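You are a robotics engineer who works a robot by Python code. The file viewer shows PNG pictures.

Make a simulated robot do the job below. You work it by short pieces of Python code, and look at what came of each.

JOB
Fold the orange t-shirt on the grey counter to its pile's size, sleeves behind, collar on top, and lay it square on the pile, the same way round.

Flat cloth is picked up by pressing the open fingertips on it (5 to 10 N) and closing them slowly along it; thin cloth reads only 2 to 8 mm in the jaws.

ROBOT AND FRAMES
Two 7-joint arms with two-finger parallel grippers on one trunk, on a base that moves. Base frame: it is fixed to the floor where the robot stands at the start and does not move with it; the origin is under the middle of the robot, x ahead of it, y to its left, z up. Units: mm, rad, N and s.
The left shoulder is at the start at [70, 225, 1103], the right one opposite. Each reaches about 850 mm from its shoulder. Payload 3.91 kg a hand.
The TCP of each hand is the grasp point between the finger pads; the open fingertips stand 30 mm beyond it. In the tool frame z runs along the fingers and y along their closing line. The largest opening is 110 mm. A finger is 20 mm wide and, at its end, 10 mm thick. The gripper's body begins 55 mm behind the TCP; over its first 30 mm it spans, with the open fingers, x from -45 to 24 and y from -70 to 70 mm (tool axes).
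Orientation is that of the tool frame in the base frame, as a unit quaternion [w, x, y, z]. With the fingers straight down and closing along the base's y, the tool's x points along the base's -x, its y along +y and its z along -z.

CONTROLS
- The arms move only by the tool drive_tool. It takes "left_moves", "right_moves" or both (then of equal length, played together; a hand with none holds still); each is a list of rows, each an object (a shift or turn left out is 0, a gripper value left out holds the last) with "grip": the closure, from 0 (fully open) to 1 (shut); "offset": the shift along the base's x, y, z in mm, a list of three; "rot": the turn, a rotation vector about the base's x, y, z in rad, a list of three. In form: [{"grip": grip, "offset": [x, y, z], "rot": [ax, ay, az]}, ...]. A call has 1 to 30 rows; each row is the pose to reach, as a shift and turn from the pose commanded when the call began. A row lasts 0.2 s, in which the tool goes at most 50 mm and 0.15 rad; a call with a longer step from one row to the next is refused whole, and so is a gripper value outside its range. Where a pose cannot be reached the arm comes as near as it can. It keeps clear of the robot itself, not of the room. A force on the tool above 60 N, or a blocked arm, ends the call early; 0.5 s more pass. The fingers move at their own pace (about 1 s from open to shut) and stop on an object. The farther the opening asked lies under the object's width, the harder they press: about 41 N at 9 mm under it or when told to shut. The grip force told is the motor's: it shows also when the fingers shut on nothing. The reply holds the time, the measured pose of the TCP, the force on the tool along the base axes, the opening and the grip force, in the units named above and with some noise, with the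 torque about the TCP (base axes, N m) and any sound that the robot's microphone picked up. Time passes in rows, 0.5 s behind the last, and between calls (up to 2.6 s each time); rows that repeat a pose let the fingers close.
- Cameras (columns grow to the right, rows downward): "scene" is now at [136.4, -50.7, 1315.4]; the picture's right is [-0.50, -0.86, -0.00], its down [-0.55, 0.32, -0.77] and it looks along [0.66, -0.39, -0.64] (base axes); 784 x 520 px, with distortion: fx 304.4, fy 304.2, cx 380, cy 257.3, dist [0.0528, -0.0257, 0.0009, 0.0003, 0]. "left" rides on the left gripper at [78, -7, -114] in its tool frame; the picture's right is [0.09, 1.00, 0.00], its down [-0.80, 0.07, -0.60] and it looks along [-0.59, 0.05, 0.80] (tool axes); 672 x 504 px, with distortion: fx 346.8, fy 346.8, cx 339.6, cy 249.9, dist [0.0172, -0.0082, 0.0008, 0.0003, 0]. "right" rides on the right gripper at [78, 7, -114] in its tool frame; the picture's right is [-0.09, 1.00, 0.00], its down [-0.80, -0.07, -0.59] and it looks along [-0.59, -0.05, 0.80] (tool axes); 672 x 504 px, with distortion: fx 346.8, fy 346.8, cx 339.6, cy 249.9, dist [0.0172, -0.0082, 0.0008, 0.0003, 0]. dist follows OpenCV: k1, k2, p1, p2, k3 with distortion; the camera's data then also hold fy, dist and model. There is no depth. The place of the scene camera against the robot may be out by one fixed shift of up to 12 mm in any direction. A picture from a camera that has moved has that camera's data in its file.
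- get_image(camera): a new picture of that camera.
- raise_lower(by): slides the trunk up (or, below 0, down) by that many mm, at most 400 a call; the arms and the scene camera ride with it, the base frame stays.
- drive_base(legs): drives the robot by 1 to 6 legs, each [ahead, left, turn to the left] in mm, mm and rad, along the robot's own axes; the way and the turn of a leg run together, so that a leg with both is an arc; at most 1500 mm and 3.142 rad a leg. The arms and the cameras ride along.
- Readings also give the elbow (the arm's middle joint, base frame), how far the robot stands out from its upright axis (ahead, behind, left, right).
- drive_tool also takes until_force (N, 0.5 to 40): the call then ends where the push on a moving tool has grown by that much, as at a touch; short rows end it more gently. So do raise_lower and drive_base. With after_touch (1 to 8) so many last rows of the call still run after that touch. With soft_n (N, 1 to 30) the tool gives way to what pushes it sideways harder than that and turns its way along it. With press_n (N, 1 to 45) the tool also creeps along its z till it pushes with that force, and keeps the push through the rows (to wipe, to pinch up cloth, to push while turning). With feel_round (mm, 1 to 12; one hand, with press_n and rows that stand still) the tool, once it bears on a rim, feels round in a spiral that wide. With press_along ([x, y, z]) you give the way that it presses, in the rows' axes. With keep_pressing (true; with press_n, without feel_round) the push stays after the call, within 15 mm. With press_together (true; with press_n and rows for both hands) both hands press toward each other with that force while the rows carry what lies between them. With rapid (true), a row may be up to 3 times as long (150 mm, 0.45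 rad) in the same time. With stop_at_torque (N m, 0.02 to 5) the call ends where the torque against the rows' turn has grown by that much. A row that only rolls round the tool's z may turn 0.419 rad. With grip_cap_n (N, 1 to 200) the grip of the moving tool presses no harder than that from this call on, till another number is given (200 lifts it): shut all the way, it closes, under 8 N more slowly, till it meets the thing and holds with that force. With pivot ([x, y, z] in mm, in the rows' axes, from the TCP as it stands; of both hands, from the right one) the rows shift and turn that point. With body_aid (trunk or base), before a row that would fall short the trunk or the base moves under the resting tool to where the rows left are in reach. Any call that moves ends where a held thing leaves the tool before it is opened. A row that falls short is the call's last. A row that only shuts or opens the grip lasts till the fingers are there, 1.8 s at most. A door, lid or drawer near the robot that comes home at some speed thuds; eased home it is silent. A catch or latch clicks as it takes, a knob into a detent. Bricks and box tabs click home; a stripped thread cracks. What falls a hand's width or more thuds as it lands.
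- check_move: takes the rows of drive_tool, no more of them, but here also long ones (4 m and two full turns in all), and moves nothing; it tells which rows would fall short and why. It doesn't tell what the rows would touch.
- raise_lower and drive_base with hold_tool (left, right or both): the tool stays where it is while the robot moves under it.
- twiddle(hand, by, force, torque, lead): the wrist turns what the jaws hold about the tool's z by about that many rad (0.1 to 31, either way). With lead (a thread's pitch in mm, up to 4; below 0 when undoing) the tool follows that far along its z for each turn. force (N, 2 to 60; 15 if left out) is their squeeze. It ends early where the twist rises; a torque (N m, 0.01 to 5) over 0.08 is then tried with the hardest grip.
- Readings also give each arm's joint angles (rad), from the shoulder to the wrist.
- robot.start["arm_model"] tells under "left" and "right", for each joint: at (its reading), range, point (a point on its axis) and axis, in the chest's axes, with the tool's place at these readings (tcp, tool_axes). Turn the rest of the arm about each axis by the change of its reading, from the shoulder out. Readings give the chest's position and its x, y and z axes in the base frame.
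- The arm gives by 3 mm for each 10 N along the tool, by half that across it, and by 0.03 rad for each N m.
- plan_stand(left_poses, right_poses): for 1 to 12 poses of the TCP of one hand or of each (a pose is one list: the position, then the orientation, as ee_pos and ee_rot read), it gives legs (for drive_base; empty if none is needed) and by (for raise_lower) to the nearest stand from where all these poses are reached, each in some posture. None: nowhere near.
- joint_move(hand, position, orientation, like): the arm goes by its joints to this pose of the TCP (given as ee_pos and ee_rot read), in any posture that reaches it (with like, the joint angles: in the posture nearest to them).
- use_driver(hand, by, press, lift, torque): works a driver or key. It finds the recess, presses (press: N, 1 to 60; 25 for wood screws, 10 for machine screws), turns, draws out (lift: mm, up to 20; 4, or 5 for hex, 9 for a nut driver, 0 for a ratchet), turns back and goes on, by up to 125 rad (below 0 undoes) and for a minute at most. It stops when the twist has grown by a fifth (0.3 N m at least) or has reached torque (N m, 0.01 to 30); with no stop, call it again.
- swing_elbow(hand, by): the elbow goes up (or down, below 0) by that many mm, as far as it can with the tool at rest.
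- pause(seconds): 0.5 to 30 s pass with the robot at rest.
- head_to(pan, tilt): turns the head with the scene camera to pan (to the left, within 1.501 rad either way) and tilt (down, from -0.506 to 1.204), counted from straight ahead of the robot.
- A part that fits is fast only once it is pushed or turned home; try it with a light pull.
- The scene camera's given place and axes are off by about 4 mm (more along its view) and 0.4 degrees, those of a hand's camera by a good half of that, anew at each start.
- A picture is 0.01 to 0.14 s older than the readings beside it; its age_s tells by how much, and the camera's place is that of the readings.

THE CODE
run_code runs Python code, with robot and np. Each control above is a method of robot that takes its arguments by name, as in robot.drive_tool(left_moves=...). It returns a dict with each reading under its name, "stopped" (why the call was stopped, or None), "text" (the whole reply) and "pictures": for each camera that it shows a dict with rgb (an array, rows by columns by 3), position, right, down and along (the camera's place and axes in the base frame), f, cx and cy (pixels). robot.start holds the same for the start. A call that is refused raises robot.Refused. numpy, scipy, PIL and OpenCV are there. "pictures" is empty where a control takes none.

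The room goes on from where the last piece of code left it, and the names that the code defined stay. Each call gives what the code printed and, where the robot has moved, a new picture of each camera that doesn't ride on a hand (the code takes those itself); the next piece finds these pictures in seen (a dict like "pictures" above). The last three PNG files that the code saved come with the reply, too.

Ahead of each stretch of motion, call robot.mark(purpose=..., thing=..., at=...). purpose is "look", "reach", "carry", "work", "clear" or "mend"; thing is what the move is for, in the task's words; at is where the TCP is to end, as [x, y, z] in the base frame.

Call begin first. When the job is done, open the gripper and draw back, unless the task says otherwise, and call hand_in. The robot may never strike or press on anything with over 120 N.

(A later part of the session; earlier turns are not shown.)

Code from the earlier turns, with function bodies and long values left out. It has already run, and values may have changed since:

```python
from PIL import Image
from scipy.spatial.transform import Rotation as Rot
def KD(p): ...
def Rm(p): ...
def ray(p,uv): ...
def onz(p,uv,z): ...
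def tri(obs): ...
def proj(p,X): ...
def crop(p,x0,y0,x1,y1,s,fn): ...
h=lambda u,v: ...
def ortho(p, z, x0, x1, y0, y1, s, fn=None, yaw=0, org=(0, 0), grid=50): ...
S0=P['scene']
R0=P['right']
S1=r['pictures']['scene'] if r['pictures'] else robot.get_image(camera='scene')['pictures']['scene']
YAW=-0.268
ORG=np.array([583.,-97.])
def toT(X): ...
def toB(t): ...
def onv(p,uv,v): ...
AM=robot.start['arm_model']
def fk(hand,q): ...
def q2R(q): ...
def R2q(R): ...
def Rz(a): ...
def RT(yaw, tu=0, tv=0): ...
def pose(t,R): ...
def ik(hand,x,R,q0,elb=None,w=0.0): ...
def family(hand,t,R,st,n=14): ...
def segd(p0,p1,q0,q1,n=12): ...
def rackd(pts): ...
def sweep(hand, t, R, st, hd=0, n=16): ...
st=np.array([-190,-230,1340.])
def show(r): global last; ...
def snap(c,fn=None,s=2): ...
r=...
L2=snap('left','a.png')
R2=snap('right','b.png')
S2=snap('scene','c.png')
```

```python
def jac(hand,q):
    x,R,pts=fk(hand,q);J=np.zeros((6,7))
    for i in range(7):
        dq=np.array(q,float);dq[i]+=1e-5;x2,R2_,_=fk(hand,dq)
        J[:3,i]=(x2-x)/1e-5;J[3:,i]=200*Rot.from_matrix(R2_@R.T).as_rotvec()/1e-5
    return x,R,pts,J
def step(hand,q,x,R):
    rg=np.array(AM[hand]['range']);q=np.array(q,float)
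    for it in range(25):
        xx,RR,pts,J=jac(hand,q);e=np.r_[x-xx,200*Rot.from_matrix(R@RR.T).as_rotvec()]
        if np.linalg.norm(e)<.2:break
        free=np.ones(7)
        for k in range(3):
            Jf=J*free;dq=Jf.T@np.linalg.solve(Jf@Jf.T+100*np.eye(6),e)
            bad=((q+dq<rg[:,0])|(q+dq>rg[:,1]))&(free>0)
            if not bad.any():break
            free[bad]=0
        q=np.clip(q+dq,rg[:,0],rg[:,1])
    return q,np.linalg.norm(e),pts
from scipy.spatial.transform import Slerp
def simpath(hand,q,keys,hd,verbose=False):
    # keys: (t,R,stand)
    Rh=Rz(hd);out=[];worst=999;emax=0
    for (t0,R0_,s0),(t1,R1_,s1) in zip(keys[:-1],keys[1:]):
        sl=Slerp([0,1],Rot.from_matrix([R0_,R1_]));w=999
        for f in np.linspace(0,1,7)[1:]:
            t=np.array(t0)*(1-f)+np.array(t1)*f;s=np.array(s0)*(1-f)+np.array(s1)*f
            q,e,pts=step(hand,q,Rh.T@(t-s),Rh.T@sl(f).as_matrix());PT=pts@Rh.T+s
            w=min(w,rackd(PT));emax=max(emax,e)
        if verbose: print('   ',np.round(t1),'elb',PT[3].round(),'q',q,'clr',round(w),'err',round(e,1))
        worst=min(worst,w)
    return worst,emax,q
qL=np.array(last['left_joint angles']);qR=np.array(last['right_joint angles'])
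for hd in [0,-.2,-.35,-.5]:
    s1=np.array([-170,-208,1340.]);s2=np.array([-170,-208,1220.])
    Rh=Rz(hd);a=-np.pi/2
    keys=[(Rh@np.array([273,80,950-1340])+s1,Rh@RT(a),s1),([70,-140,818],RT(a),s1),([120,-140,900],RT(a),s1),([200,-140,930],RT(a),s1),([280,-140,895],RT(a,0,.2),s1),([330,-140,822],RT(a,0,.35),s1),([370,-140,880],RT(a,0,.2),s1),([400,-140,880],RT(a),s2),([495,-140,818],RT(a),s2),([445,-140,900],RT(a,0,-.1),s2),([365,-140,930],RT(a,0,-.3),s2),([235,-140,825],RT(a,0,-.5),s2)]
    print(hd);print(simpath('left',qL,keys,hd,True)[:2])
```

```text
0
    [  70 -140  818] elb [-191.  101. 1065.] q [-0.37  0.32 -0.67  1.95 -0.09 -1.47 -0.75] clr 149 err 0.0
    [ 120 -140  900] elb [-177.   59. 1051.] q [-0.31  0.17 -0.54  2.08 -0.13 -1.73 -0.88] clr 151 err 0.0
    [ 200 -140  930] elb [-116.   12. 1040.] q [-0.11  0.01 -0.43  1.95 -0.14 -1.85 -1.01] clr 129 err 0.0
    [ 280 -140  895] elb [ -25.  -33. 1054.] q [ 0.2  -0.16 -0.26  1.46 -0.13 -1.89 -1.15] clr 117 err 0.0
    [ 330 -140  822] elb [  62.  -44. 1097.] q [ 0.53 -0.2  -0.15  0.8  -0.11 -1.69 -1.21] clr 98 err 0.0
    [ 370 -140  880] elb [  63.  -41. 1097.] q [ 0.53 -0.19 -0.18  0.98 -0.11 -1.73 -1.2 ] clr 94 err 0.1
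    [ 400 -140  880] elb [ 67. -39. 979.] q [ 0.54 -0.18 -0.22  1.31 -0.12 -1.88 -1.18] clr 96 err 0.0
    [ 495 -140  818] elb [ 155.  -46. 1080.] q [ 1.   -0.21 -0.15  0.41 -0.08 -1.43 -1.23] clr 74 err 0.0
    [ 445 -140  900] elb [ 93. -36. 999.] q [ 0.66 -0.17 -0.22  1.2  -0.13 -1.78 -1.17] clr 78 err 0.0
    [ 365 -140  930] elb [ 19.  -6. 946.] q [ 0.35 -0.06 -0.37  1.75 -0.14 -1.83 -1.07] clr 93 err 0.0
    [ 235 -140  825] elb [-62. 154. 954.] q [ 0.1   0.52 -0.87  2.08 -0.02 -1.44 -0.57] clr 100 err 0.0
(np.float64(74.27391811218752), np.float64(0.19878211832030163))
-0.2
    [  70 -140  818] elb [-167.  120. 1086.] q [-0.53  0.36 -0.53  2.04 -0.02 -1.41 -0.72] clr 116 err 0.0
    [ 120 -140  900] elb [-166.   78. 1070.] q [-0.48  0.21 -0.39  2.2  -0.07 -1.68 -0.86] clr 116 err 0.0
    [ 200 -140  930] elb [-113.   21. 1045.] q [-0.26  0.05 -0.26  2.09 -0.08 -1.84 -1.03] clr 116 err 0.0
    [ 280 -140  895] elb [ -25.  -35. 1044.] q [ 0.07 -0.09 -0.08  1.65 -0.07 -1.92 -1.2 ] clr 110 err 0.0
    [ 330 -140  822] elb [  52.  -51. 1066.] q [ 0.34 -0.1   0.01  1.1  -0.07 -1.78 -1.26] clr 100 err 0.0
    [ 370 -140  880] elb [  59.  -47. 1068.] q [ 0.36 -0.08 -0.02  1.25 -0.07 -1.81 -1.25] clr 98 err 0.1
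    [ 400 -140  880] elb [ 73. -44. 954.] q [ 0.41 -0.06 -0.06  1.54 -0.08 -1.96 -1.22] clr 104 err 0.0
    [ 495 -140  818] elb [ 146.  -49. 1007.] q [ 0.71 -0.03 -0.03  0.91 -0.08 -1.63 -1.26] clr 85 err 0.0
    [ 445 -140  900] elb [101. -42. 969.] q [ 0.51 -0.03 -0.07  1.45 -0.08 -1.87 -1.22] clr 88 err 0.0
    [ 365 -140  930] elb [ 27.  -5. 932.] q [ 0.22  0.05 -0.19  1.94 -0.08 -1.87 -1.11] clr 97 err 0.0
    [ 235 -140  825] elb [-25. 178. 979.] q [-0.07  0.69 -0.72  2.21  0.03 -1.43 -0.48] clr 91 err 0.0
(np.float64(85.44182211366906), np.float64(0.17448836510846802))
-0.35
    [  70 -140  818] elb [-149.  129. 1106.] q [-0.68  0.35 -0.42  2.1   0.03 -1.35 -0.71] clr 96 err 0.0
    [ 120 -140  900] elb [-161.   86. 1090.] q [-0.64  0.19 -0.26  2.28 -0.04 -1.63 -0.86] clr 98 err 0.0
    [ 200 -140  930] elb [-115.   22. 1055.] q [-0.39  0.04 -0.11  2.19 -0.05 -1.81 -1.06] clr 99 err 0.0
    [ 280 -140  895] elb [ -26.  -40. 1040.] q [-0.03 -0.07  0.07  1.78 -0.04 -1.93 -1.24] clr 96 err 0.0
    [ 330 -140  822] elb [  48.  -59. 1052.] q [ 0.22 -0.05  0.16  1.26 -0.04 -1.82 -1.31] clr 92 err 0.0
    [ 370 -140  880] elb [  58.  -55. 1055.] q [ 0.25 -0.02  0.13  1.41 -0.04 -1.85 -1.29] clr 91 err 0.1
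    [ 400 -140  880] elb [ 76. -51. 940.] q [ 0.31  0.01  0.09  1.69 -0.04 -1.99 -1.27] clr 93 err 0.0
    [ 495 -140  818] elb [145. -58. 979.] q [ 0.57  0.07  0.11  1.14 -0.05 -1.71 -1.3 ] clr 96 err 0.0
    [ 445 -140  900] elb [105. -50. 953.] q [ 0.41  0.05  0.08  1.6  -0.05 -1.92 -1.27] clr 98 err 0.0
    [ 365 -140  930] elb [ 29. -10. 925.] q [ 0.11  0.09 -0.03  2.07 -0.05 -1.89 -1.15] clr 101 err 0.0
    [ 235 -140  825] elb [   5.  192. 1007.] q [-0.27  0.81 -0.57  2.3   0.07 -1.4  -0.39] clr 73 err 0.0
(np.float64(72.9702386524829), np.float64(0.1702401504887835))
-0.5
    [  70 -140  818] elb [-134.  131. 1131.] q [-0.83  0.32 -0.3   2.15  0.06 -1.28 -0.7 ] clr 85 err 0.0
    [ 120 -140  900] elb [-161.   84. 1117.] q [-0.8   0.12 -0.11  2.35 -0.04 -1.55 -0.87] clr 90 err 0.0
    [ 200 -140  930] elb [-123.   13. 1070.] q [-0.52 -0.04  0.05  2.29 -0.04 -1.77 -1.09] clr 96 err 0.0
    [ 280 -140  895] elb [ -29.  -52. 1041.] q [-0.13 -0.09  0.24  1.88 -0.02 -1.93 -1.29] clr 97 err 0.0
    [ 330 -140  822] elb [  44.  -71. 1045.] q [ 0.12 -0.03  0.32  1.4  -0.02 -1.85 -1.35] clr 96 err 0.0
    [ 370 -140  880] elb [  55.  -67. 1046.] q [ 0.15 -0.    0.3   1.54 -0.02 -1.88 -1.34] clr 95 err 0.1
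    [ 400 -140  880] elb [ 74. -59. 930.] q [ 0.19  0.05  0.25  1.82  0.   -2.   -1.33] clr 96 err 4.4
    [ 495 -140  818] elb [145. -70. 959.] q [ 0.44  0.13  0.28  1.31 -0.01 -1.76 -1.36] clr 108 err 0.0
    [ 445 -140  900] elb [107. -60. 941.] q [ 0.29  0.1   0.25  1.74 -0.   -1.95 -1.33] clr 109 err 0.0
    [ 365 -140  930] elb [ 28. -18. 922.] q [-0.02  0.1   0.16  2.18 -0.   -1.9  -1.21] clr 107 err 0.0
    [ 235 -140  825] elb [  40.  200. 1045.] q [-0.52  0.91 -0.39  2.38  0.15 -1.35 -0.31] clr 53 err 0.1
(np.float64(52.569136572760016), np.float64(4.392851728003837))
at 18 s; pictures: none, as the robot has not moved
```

```python
def leg_to(u,v,hdT):
    x,y,hh=last['robot x, y, heading'];B=toB([u,v,0])
    D=(Rz(-hh)@(B-np.array([x,y,0])))[:2];th=YAW+hdT-hh
    if abs(th)<1e-3:return [float(D[0]),float(D[1]),0.]
    Vm=np.array([[np.sin(th),-(1-np.cos(th))],[1-np.cos(th),np.sin(th)]])/th
    a=np.linalg.solve(Vm,D);return [float(a[0]),float(a[1]),float(th)]
print([onv(S2,h(*uv),640).round() for uv in [(0,125),(120,190),(240,258),(345,320)]])
lg=leg_to(-285,-178,-0.25);print(lg)
robot.mark(purpose='reach',thing='orange t-shirt',at=toB([0,-170,950]).tolist())
r=robot.drive_base(legs=[lg]);show(r)
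x,y,hh=r['robot x, y, heading'];print(toT([x,y,0]),hh-YAW)
r=robot.head_to(pan=0.12,tilt=0.98)
L3=snap('left','a.png');R3=snap('right','b.png');S3=snap('scene','c.png')
```

```text
[array([  76.,  640., 1155.]), array([ 120.,  640., 1046.]), array([175., 640., 900.]), array([242., 640., 707.])]
[304.52924896122084, -118.33439046325614, -0.517]
t 21.0 stopped None base [264.2, -192.1, -0.513] chest [265.2, -193.5, 1340.1]
left T [   3.1 -167.   949.7] elbT [-236.   92. 1057.] F [2.0, -0.9, -0.1] w 109.9 gf 0.0 q [-0.36  0.19 -0.54  2.26 -0.1  -1.86 -0.9 ]
right T [   5.5 -444.6  949.6] elbT [-344. -413. 1049.] F [-0.2, 1.7, 0.2] w 109.9 gf 0.0 q [-0.3   0.08 -0.15  2.2   0.08 -1.88 -1.48]
  | stands out: [420.0, 260.0, 340.0, 300.0]
[-282.24 -176.12    0.  ] -0.245
at 22 s; pictures: scene, a.png, b.png, c.png
```

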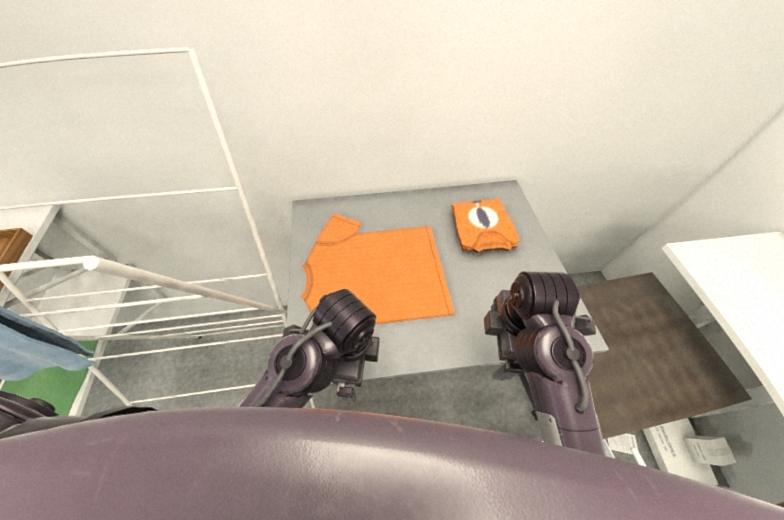

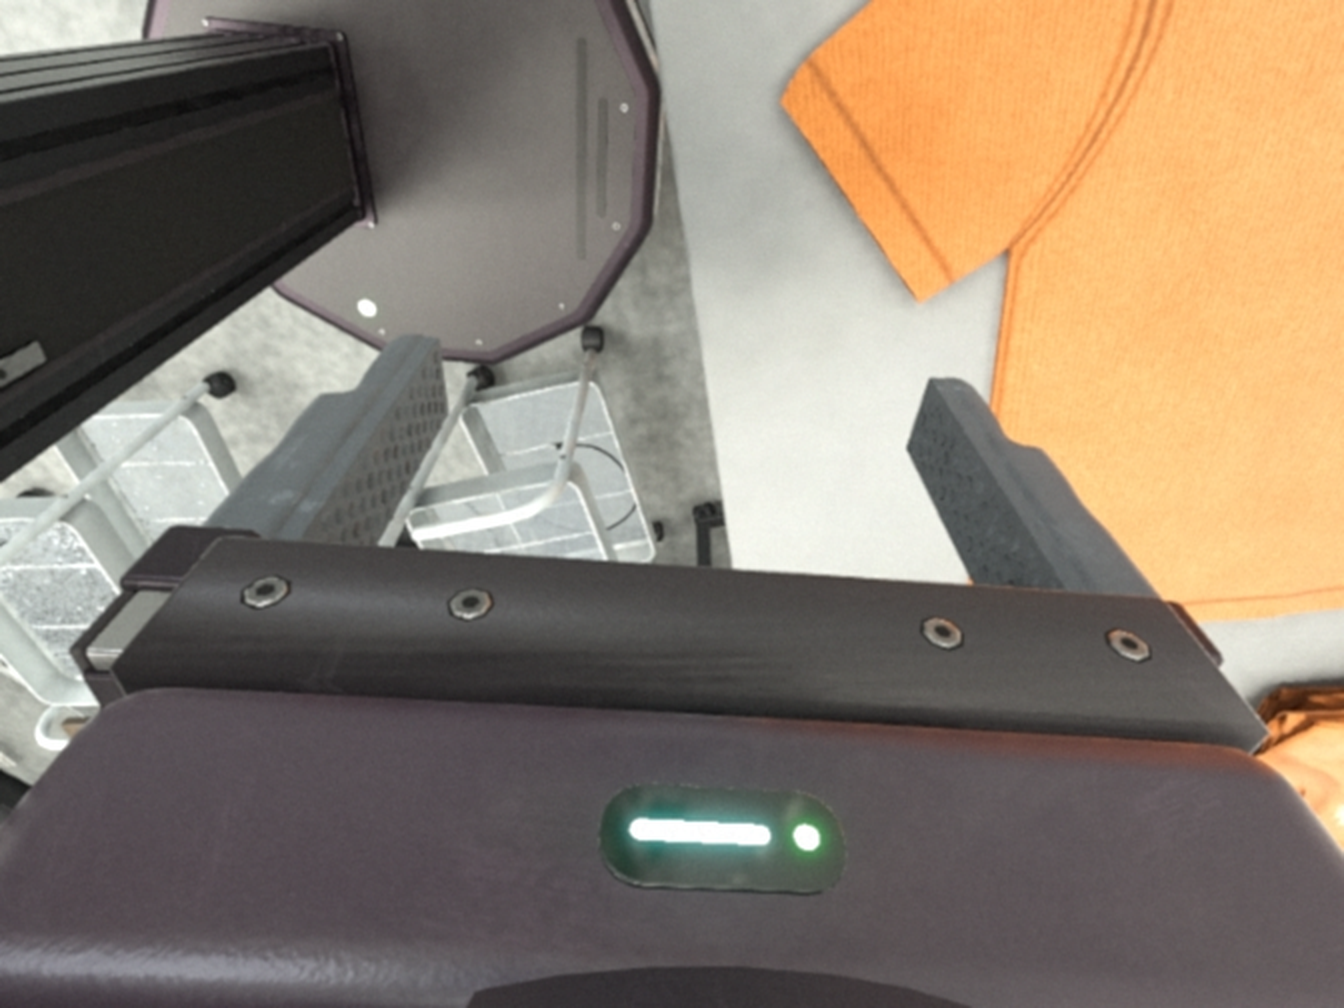

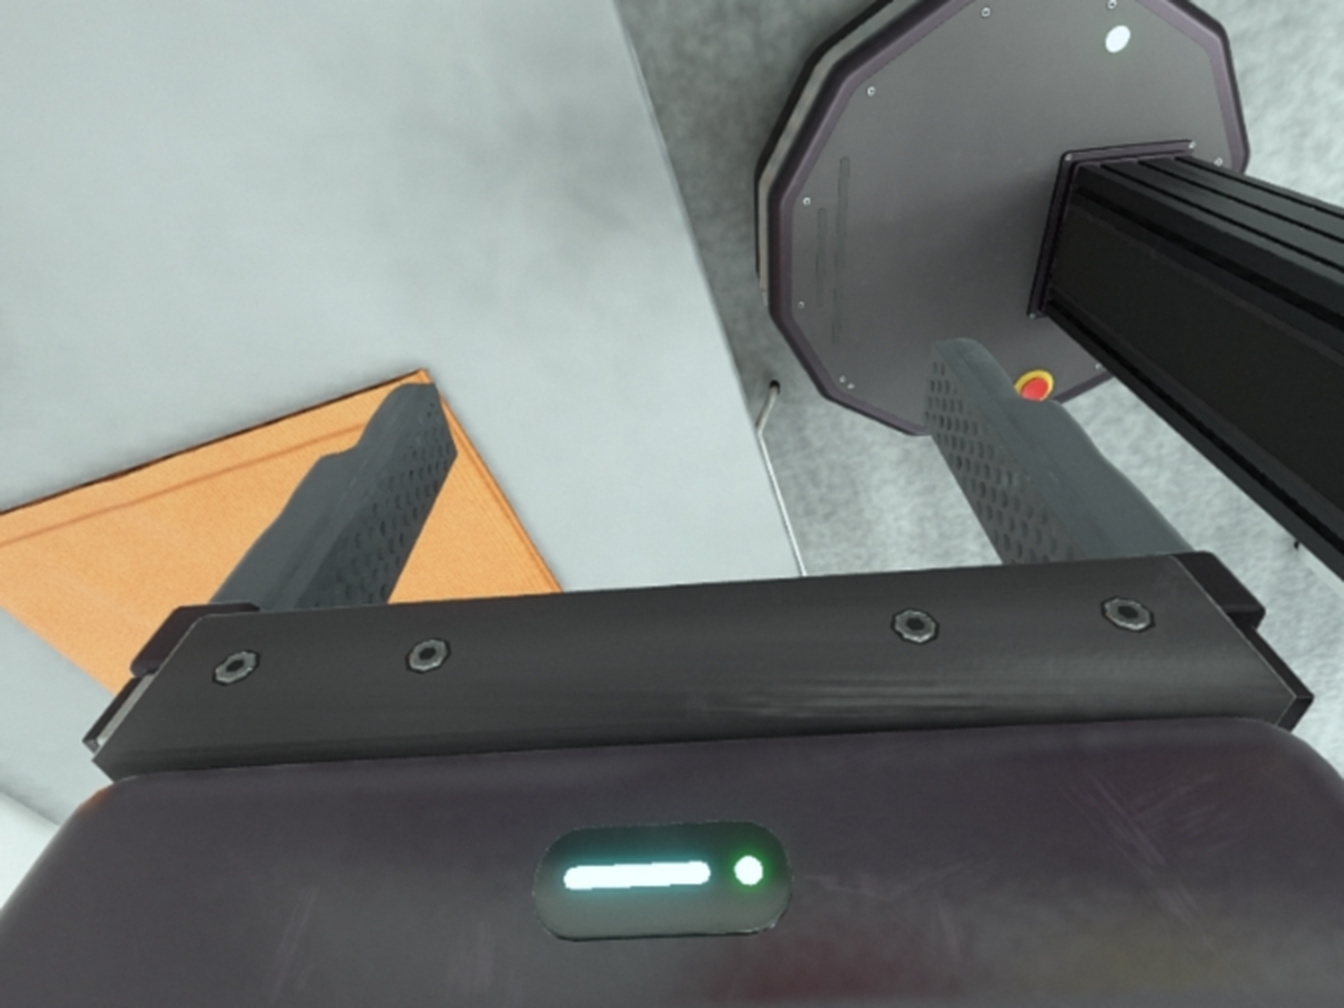

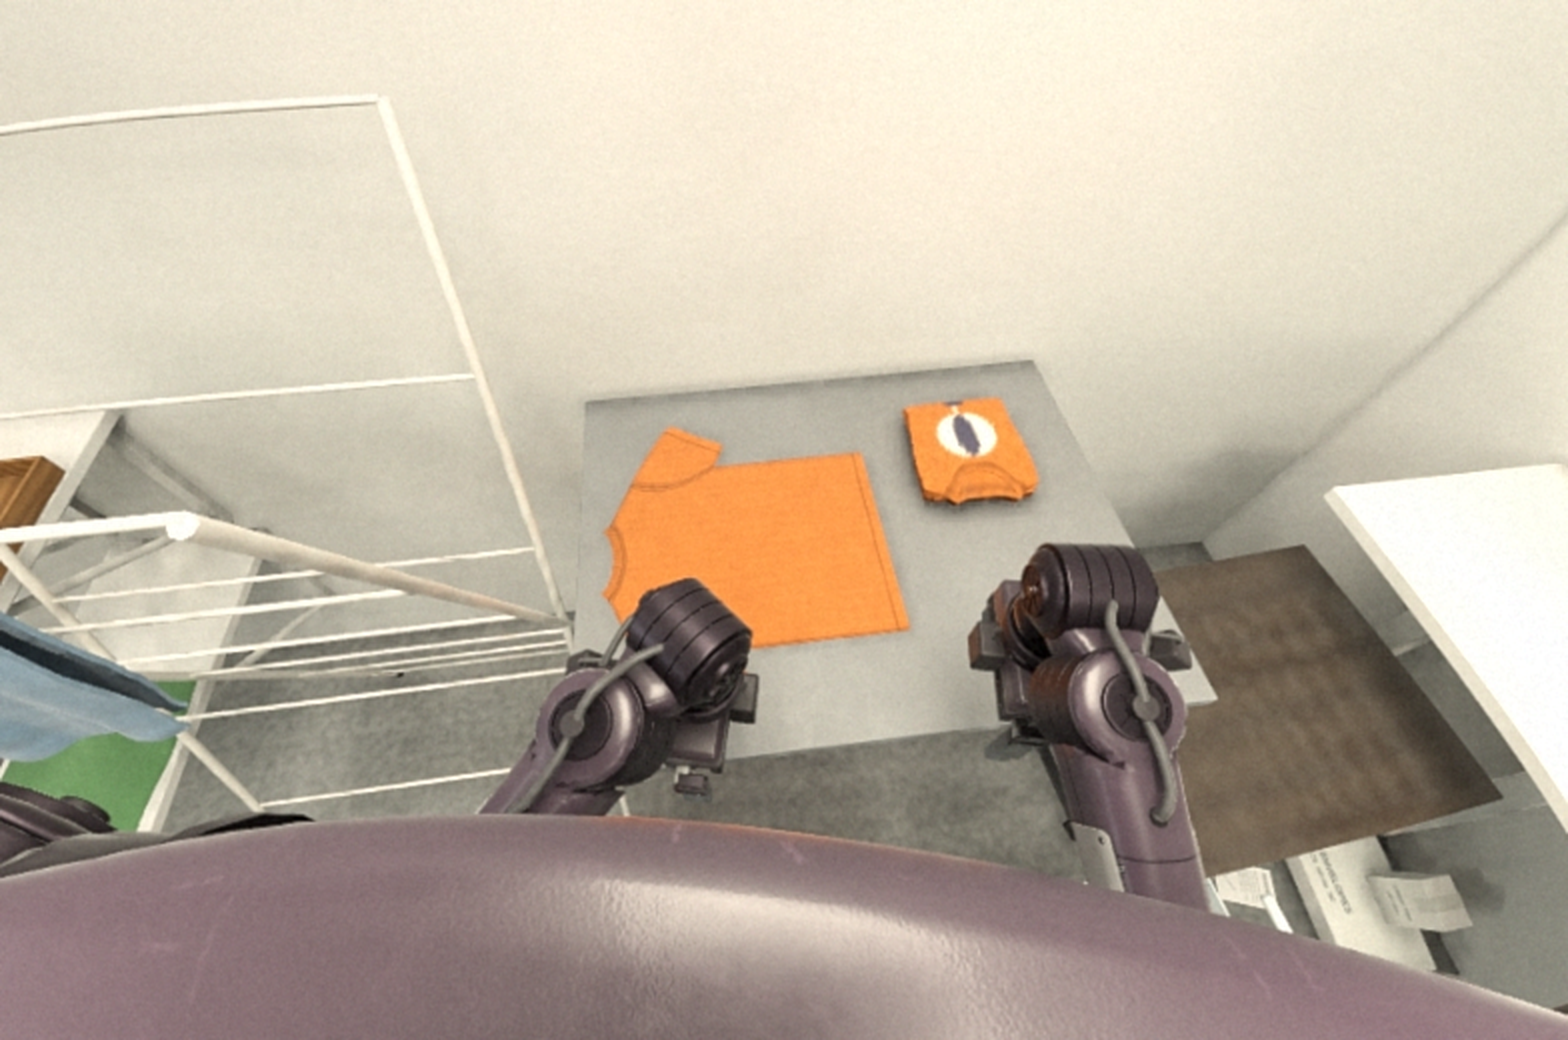

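```python
def T3(obs): x,e=tri(obs);return toT(x).round(1),e
print('rack far top',T3([(S0,h(441,32)),(S3,h(383,100))]))
print('rack near top',onv(S3,h(180,526),43),toT(onz(S3,h(180,526),1289)))
print('cart w1',T3([(L2,h(640,463)),(L3,h(592,338)),(S0,h(970,948))]))
print('cart w2',T3([(L2,h(527,448)),(L3,h(482,377))]))
print('cart top',T3([(L3,h(555,497)),(S0,h(1045,851))]))
print('foot',T3([(L2,h(900,190)),(R2,h(510,193)),(R3,h(774,385)),(S2,h(725,580))]))
print('hem near',T3([(R3,h(424,369)),(R0,h(670,460)),(S3,h(910,629)),(S2,h(1017,341))]))
print('sleeve tip',T3([(L3,h(780,102)),(S2,h(822,392)),(S1,h(838,262)),(S0,h(704,595))]))
print('sleeve low',T3([(L3,h(921,302)),(S1,h(910,226)),(S0,h(761,552))]))
for n,uv in dict(FL=[(864,370),(1037,158),(905,408)],FR=[(946,357),(1137,154),(1001,398)],print_top=[(906,366),(1089,165),(954,410)]).items(): print(n,T3([(p,h(*a)) for p,a in zip([S0,S2,S3],uv)]))
ortho(S3,790,-50,620,-800,50,1.8,'a.png',yaw=YAW,org=ORG)
ortho(S3,815,280,560,-740,-460,4,'b.png',yaw=YAW,org=ORG)
crop(R3,0,160,300,300,5,'c.png')
```

```text
rack far top (array([ 459.7,   41.7, 1286.7]), [0.2, 0.2])
rack near top [  29.84   43.   1290.01] [  30.62   44.03 1289.  ]
cart w1 (array([-194.6, -519.1,   15.8]), [3.4, 3.2, 6.5])
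cart w2 (array([-395.2, -558. ,   11. ]), [0.9, 0.9])
cart top (array([-198.5, -531.8,  429.7]), [3.2, 3.2])
foot (array([ 8.4, 45.2,  1.6]), [3.6, 2.2, 2.7, 7.4])
hem near (array([ 130.7, -428.3,  787.2]), [2.2, 3.6, 3.9, 2.3])
sleeve tip (array([  44.1, -132.6,  787.5]), [4.8, 3.8, 1.3, 2.1])
sleeve low (array([  97.6, -213.8,  785.4]), [4.6, 1.2, 4.7])
FL (array([ 496. , -513.9,  808.9]), [1.4, 2.3, 0.9])
FR (array([ 486.7, -668. ,  819.6]), [2.4, 1.0, 2.4])
print_top (array([ 472.6, -587. ,  816.7]), [2.2, 3.9, 1.8])
at 22 s; pictures: a.png, b.png, c.png
```

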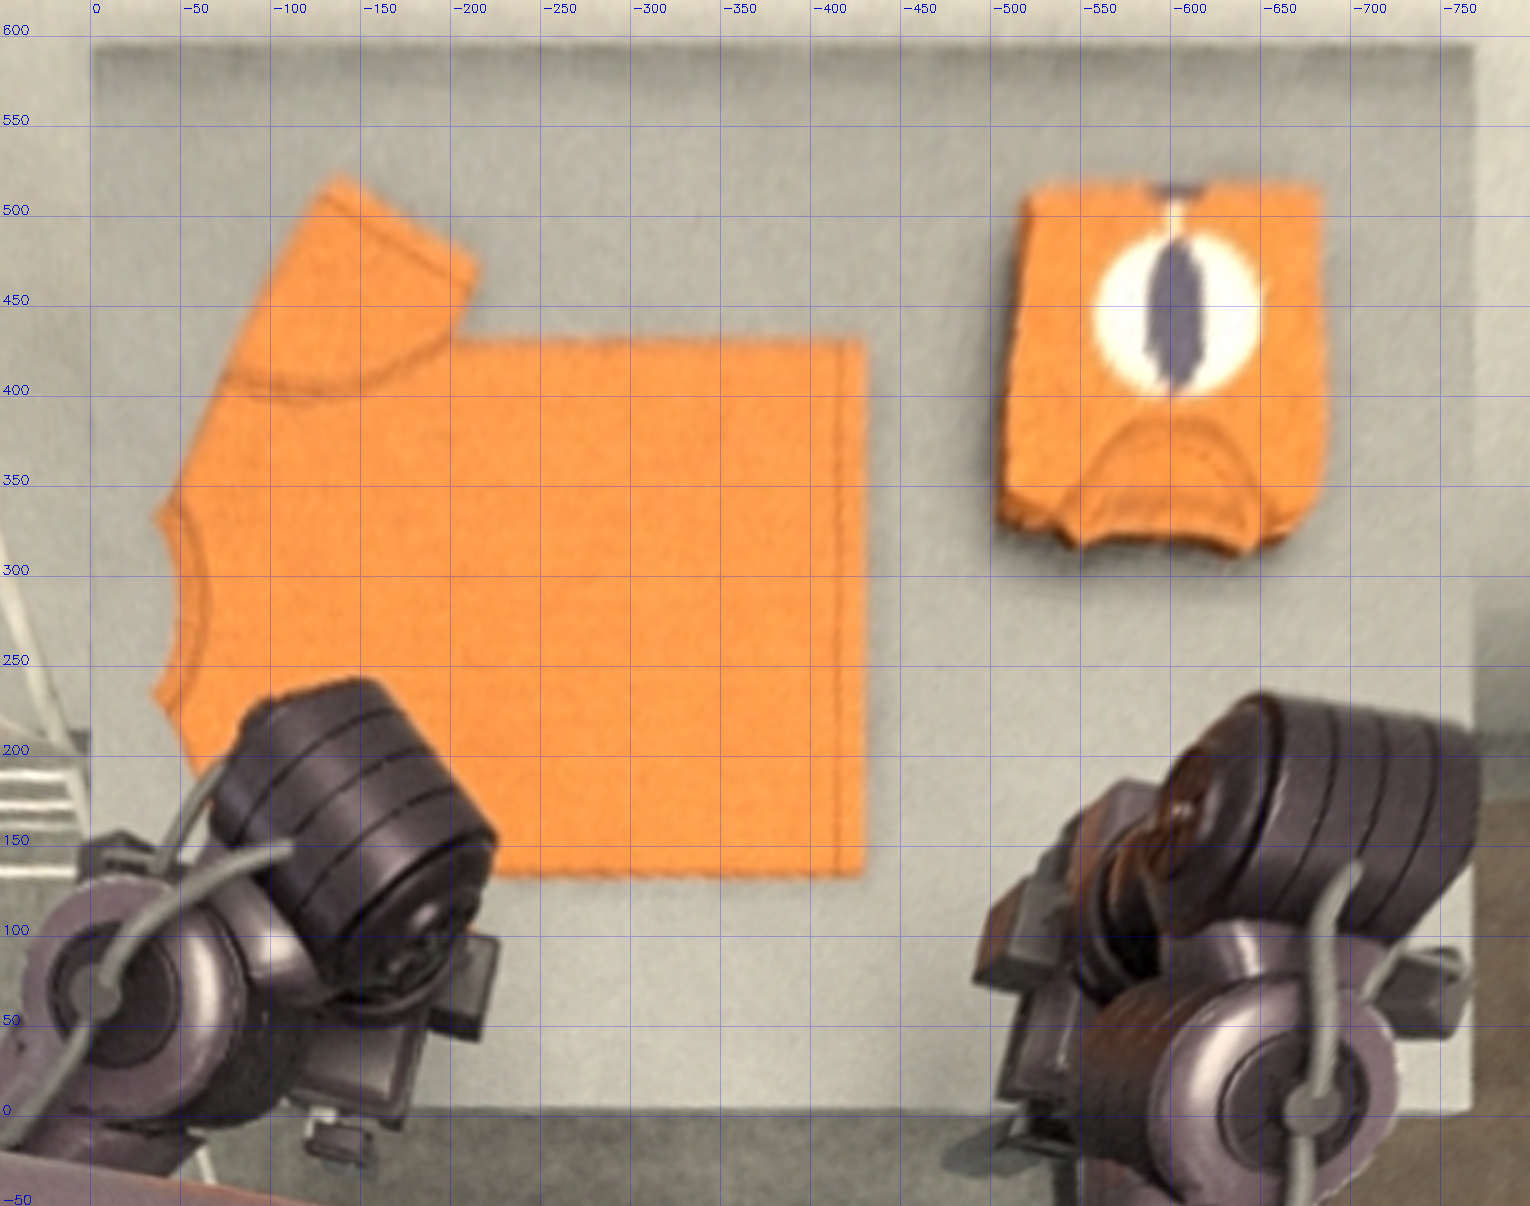

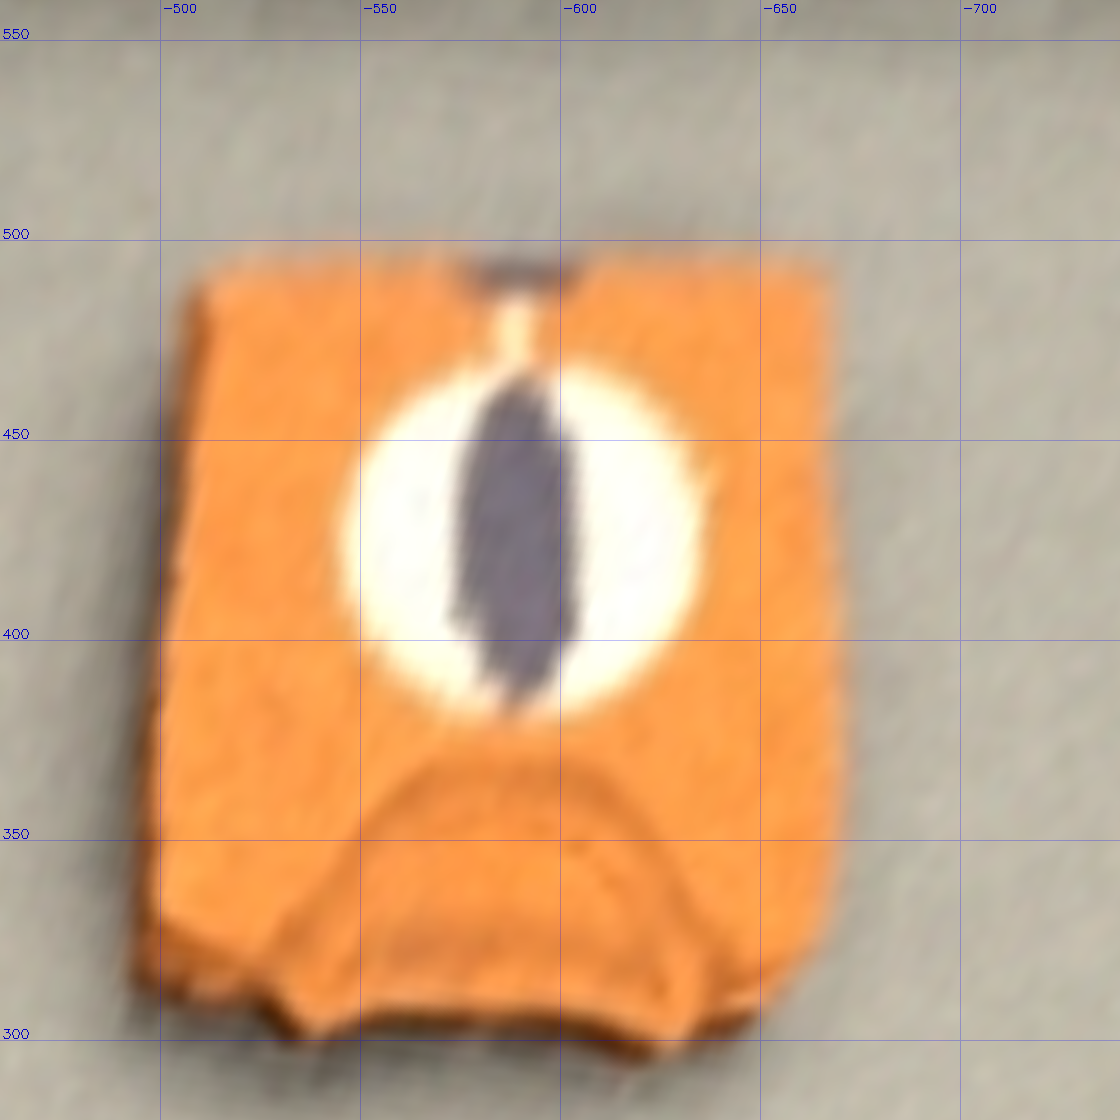

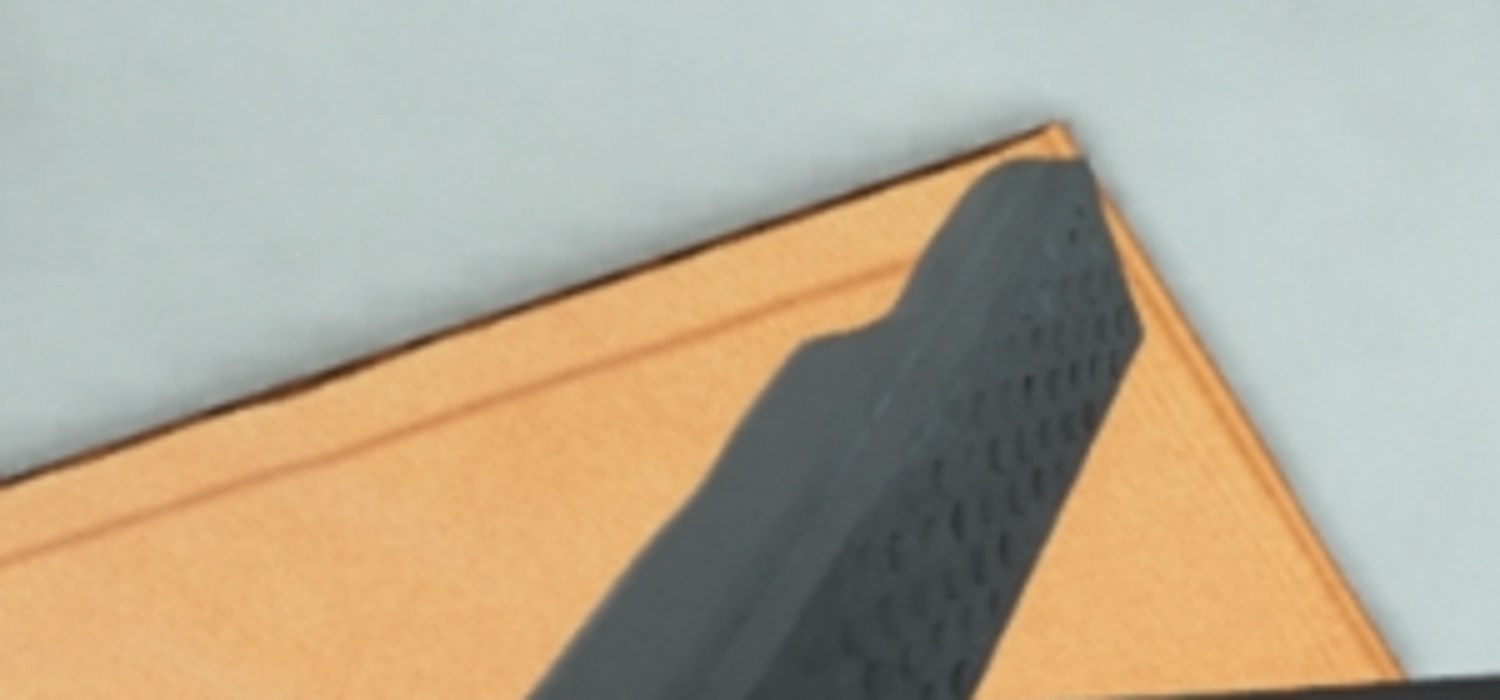

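```python
RACK=[(np.array([470,43,70.]),np.array([30,44,1290.])),(np.array([8,45,0.]),np.array([460,42,1287.])),(np.array([30,44,1290.]),np.array([30,640,1290.]))]
RY=Rz(YAW)
def cur(hand,r=None):
    r=r or last
    return toT(r[hand+'_ee_pos']),RY.T@q2R(r[hand+'_ee_rot'])
def g(w): return float(np.clip(1-w/110.,0,1))
def rows_from(hand,poses):
    t0,R0_=cur(hand);rows=[]
    for t,R,w in poses:
        row={'offset':[float(a) for a in RY@(np.array(t,float)-t0)],'rot':[float(a) for a in RY@Rot.from_matrix(R@R0_.T).as_rotvec()]}
        if w is not None: row['grip']=g(w)
        rows.append(row)
    return rows
from scipy.interpolate import PchipInterpolator
def path(hand,keys,n,ease=True,start=None):
    # keys: (fraction,t,R,width); smooth path from the present pose
    t0,R0_=start or cur(hand)
    f=[0]+[k[0] for k in keys];T=[t0]+[np.array(k[1],float) for k in keys]
    rv=[np.zeros(3)]+[Rot.from_matrix(k[2]@R0_.T).as_rotvec() for k in keys]
    Pi=PchipInterpolator(f,np.array(T));Ri=PchipInterpolator(f,np.array(rv))
    s=np.arange(1,n+1)/n
    if ease: s=0.4*s+0.6*(1-np.cos(np.pi*s))/2
    out=[]
    for a in s:
        w=None
        for k,fp in zip(keys,f[:-1]):
            if a>fp and k[3] is not None: w=k[3]
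        out.append((Pi(a),Rot.from_rotvec(Ri(a)).as_matrix()@R0_,w))
    return out
def armT(hand,r=None):
    r=r or last
    A=np.array(r['chest axes']).T
    pts=fk(hand,r[hand+'_joint angles'])[2]@A.T+np.array(r['chest position'])
    return np.array([toT(p) for p in pts])
def move(L=None,R=None,check=True,**kw):
    a={}
    if L is not None:a['left_moves']=rows_from('left',L)
    if R is not None:a['right_moves']=rows_from('right',R)
    if check:
        c=robot.check_move(**a)['text']
        if 'every row is in reach' not in c or 'short' in c:
            print('CHECK:',c);raise RuntimeError('reach')
    r=robot.drive_tool(**a,**kw);show(r);print('rack clearance (centre line)',round(rackd(armT('left'))));return r
def standT():
    x,y,hh=last['robot x, y, heading'];t=toT([x,y,0]);t[2]=last['chest position'][2];return t,hh-YAW
lg=leg_to(-195,-205,-0.13);print(lg)
robot.mark(purpose='reach',thing='orange t-shirt',at=toB([80,-148,850]).tolist())
r=robot.drive_base(legs=[lg]);show(r);print(standT(),rackd(armT('left')))
a=np.pi/2
robot.mark(purpose='reach',thing='near sleeve and hem corner of the orange t-shirt',at=toB([78,-146,835]).tolist())
r=move(path('left',[(1,[78,-146,835],RT(-a),42)],7),path('right',[(1,[149,-412,835],RT(a),28)],7))
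L4=snap('left','a.png');R4=snap('right','b.png')
```

```text
[91.14055028932566, -12.114879153882052, 0.11499999999999999]
t 24.0 stopped None base [339.7, -240.6, -0.394] chest [341.1, -243.0, 1340.1]
left T [  85.8 -162.2  949.9] elbT [-182.   68. 1057.] F [1.3, 0.1, 0.6] w 109.9 gf 0.0 q [-0.36  0.19 -0.54  2.27 -0.1  -1.86 -0.9 ]
right T [ 120.2 -437.6  950. ] elbT [-230. -447. 1049.] F [-0.3, 1.8, 0.7] w 109.9 gf 0.1 q [-0.3   0.08 -0.15  2.2   0.08 -1.88 -1.48]
  | stands out: [420.0, 260.0, 340.0, 300.0]
(array([-196.59, -202.9 , 1340.1 ]), -0.126) 140.99422307387988
t 26.4 stopped None base [339.6, -240.5, -0.394] chest [340.6, -242.4, 1340.1]
left T [  77.9 -146.7  835.6] elbT [-191.   92. 1066.] F [0.7, -0.3, -1.4] w 42.1 gf 0.2 q [-0.41  0.26 -0.53  2.   -0.06 -1.52 -0.79]
right T [ 148.2 -411.6  835.1] elbT [-212. -442. 1045.] F [-1.2, 0.2, -0.1] w 28.1 gf 0.0 q [-0.24  0.06 -0.22  1.82  0.02 -1.57 -1.5 ]
  | left joints allow a turn about the tool's z of: [3.316, -4.887]
  | right joints allow a turn about the tool's z of: [5.585, -2.618]
  | stands out: [430.0, 260.0, 360.0, 290.0]
rack clearance (centre line) 142
at 26 s; pictures: scene, a.png, b.png
```

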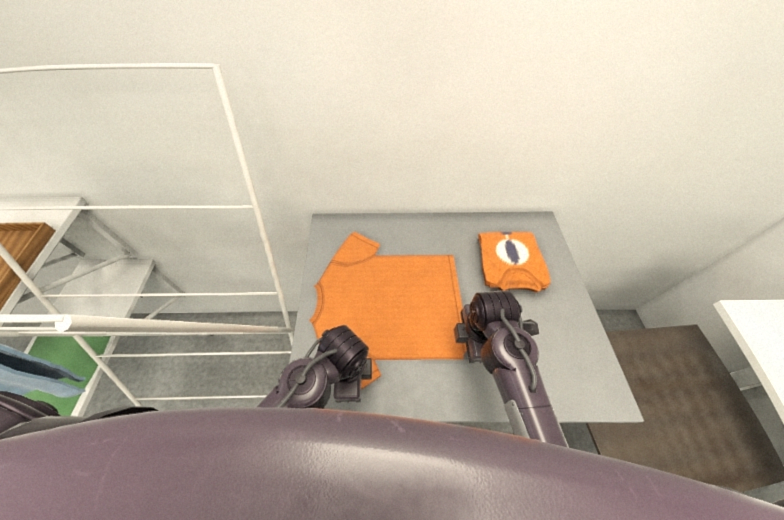

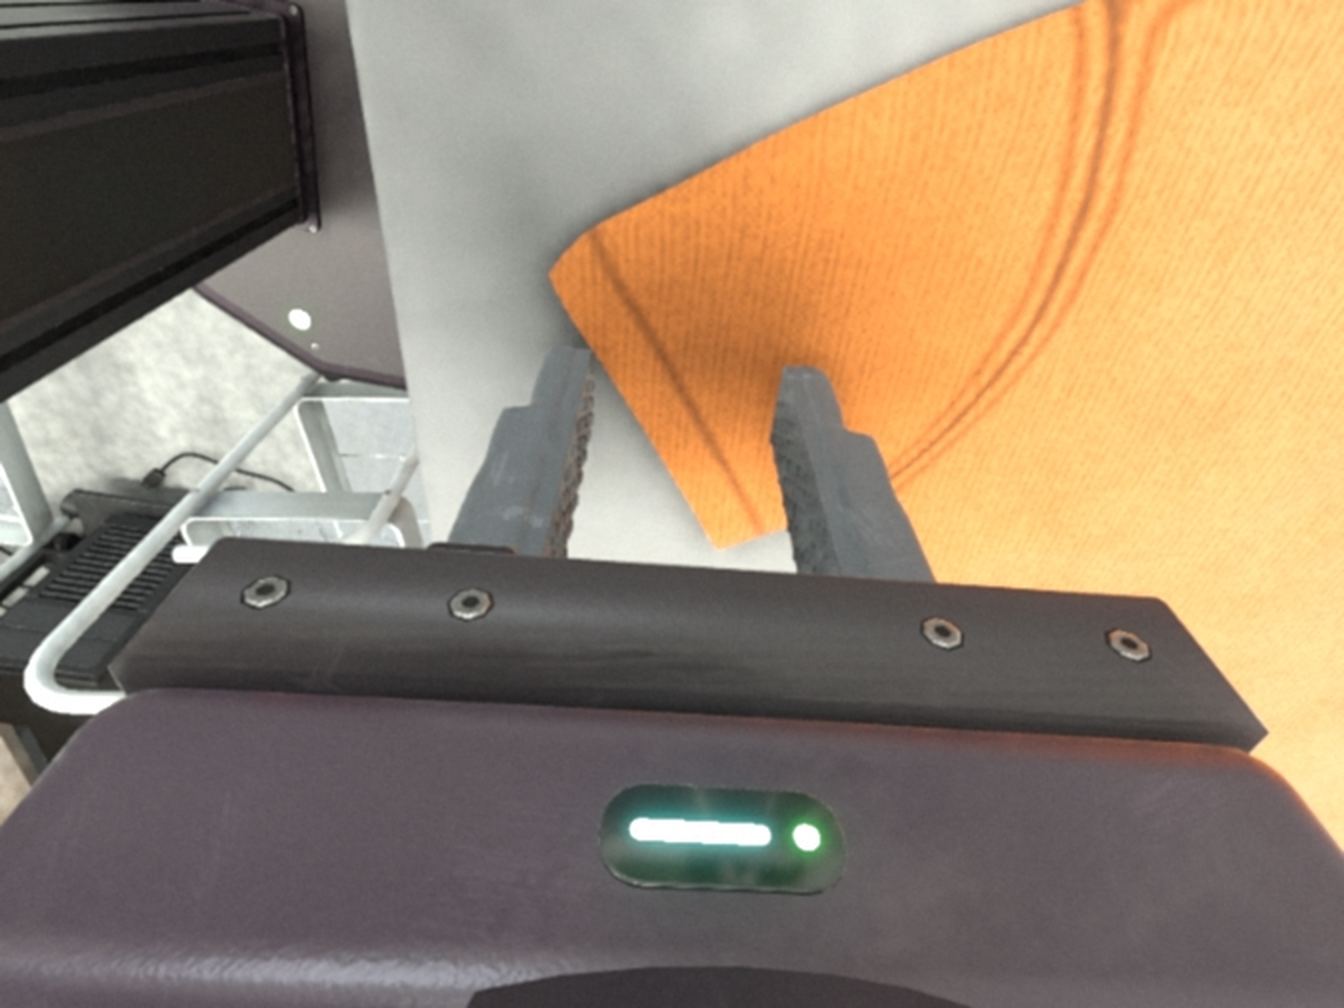

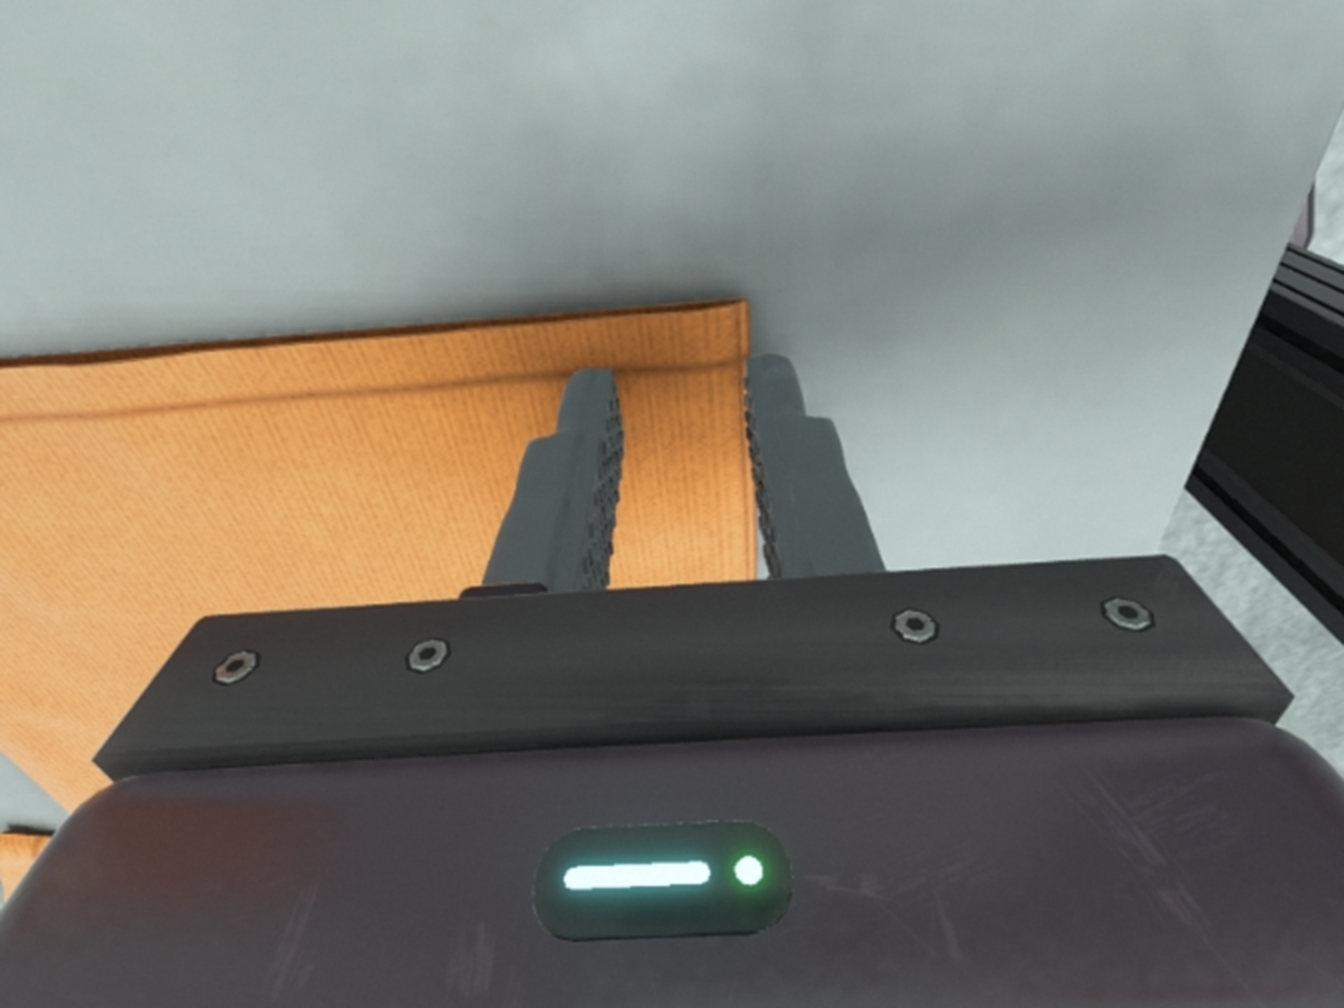

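```python
print('hem',T3([(R3,h(424,369)),(R4,h(748,299))]),toT(onz(R4,h(748,299),787)))
print('tip',T3([(L3,h(780,102)),(L4,h(548,273))]),toT(onz(L4,h(548,273),787)))
print('low',T3([(L3,h(921,302)),(L4,h(719,549))]),toT(onz(L4,h(719,549),787)))
ortho(L4,787,0,220,-260,-40,4,'a.png',yaw=YAW,org=ORG,grid=20)
ortho(R4,787,60,280,-500,-280,4,'b.png',yaw=YAW,org=ORG,grid=20)
```

```text
hem (array([ 130.1, -427.4,  783.9]), [0.3, 0.3]) [ 130.28 -428.21  787.  ]
tip (array([  44.4, -128.6,  779.5]), [0.4, 0.4]) [  45.38 -125.67  787.  ]
low (array([  96.3, -209.7,  783.1]), [0.4, 0.4]) [  95.42 -206.2   787.  ]
at 26 s; pictures: a.png, b.png
```

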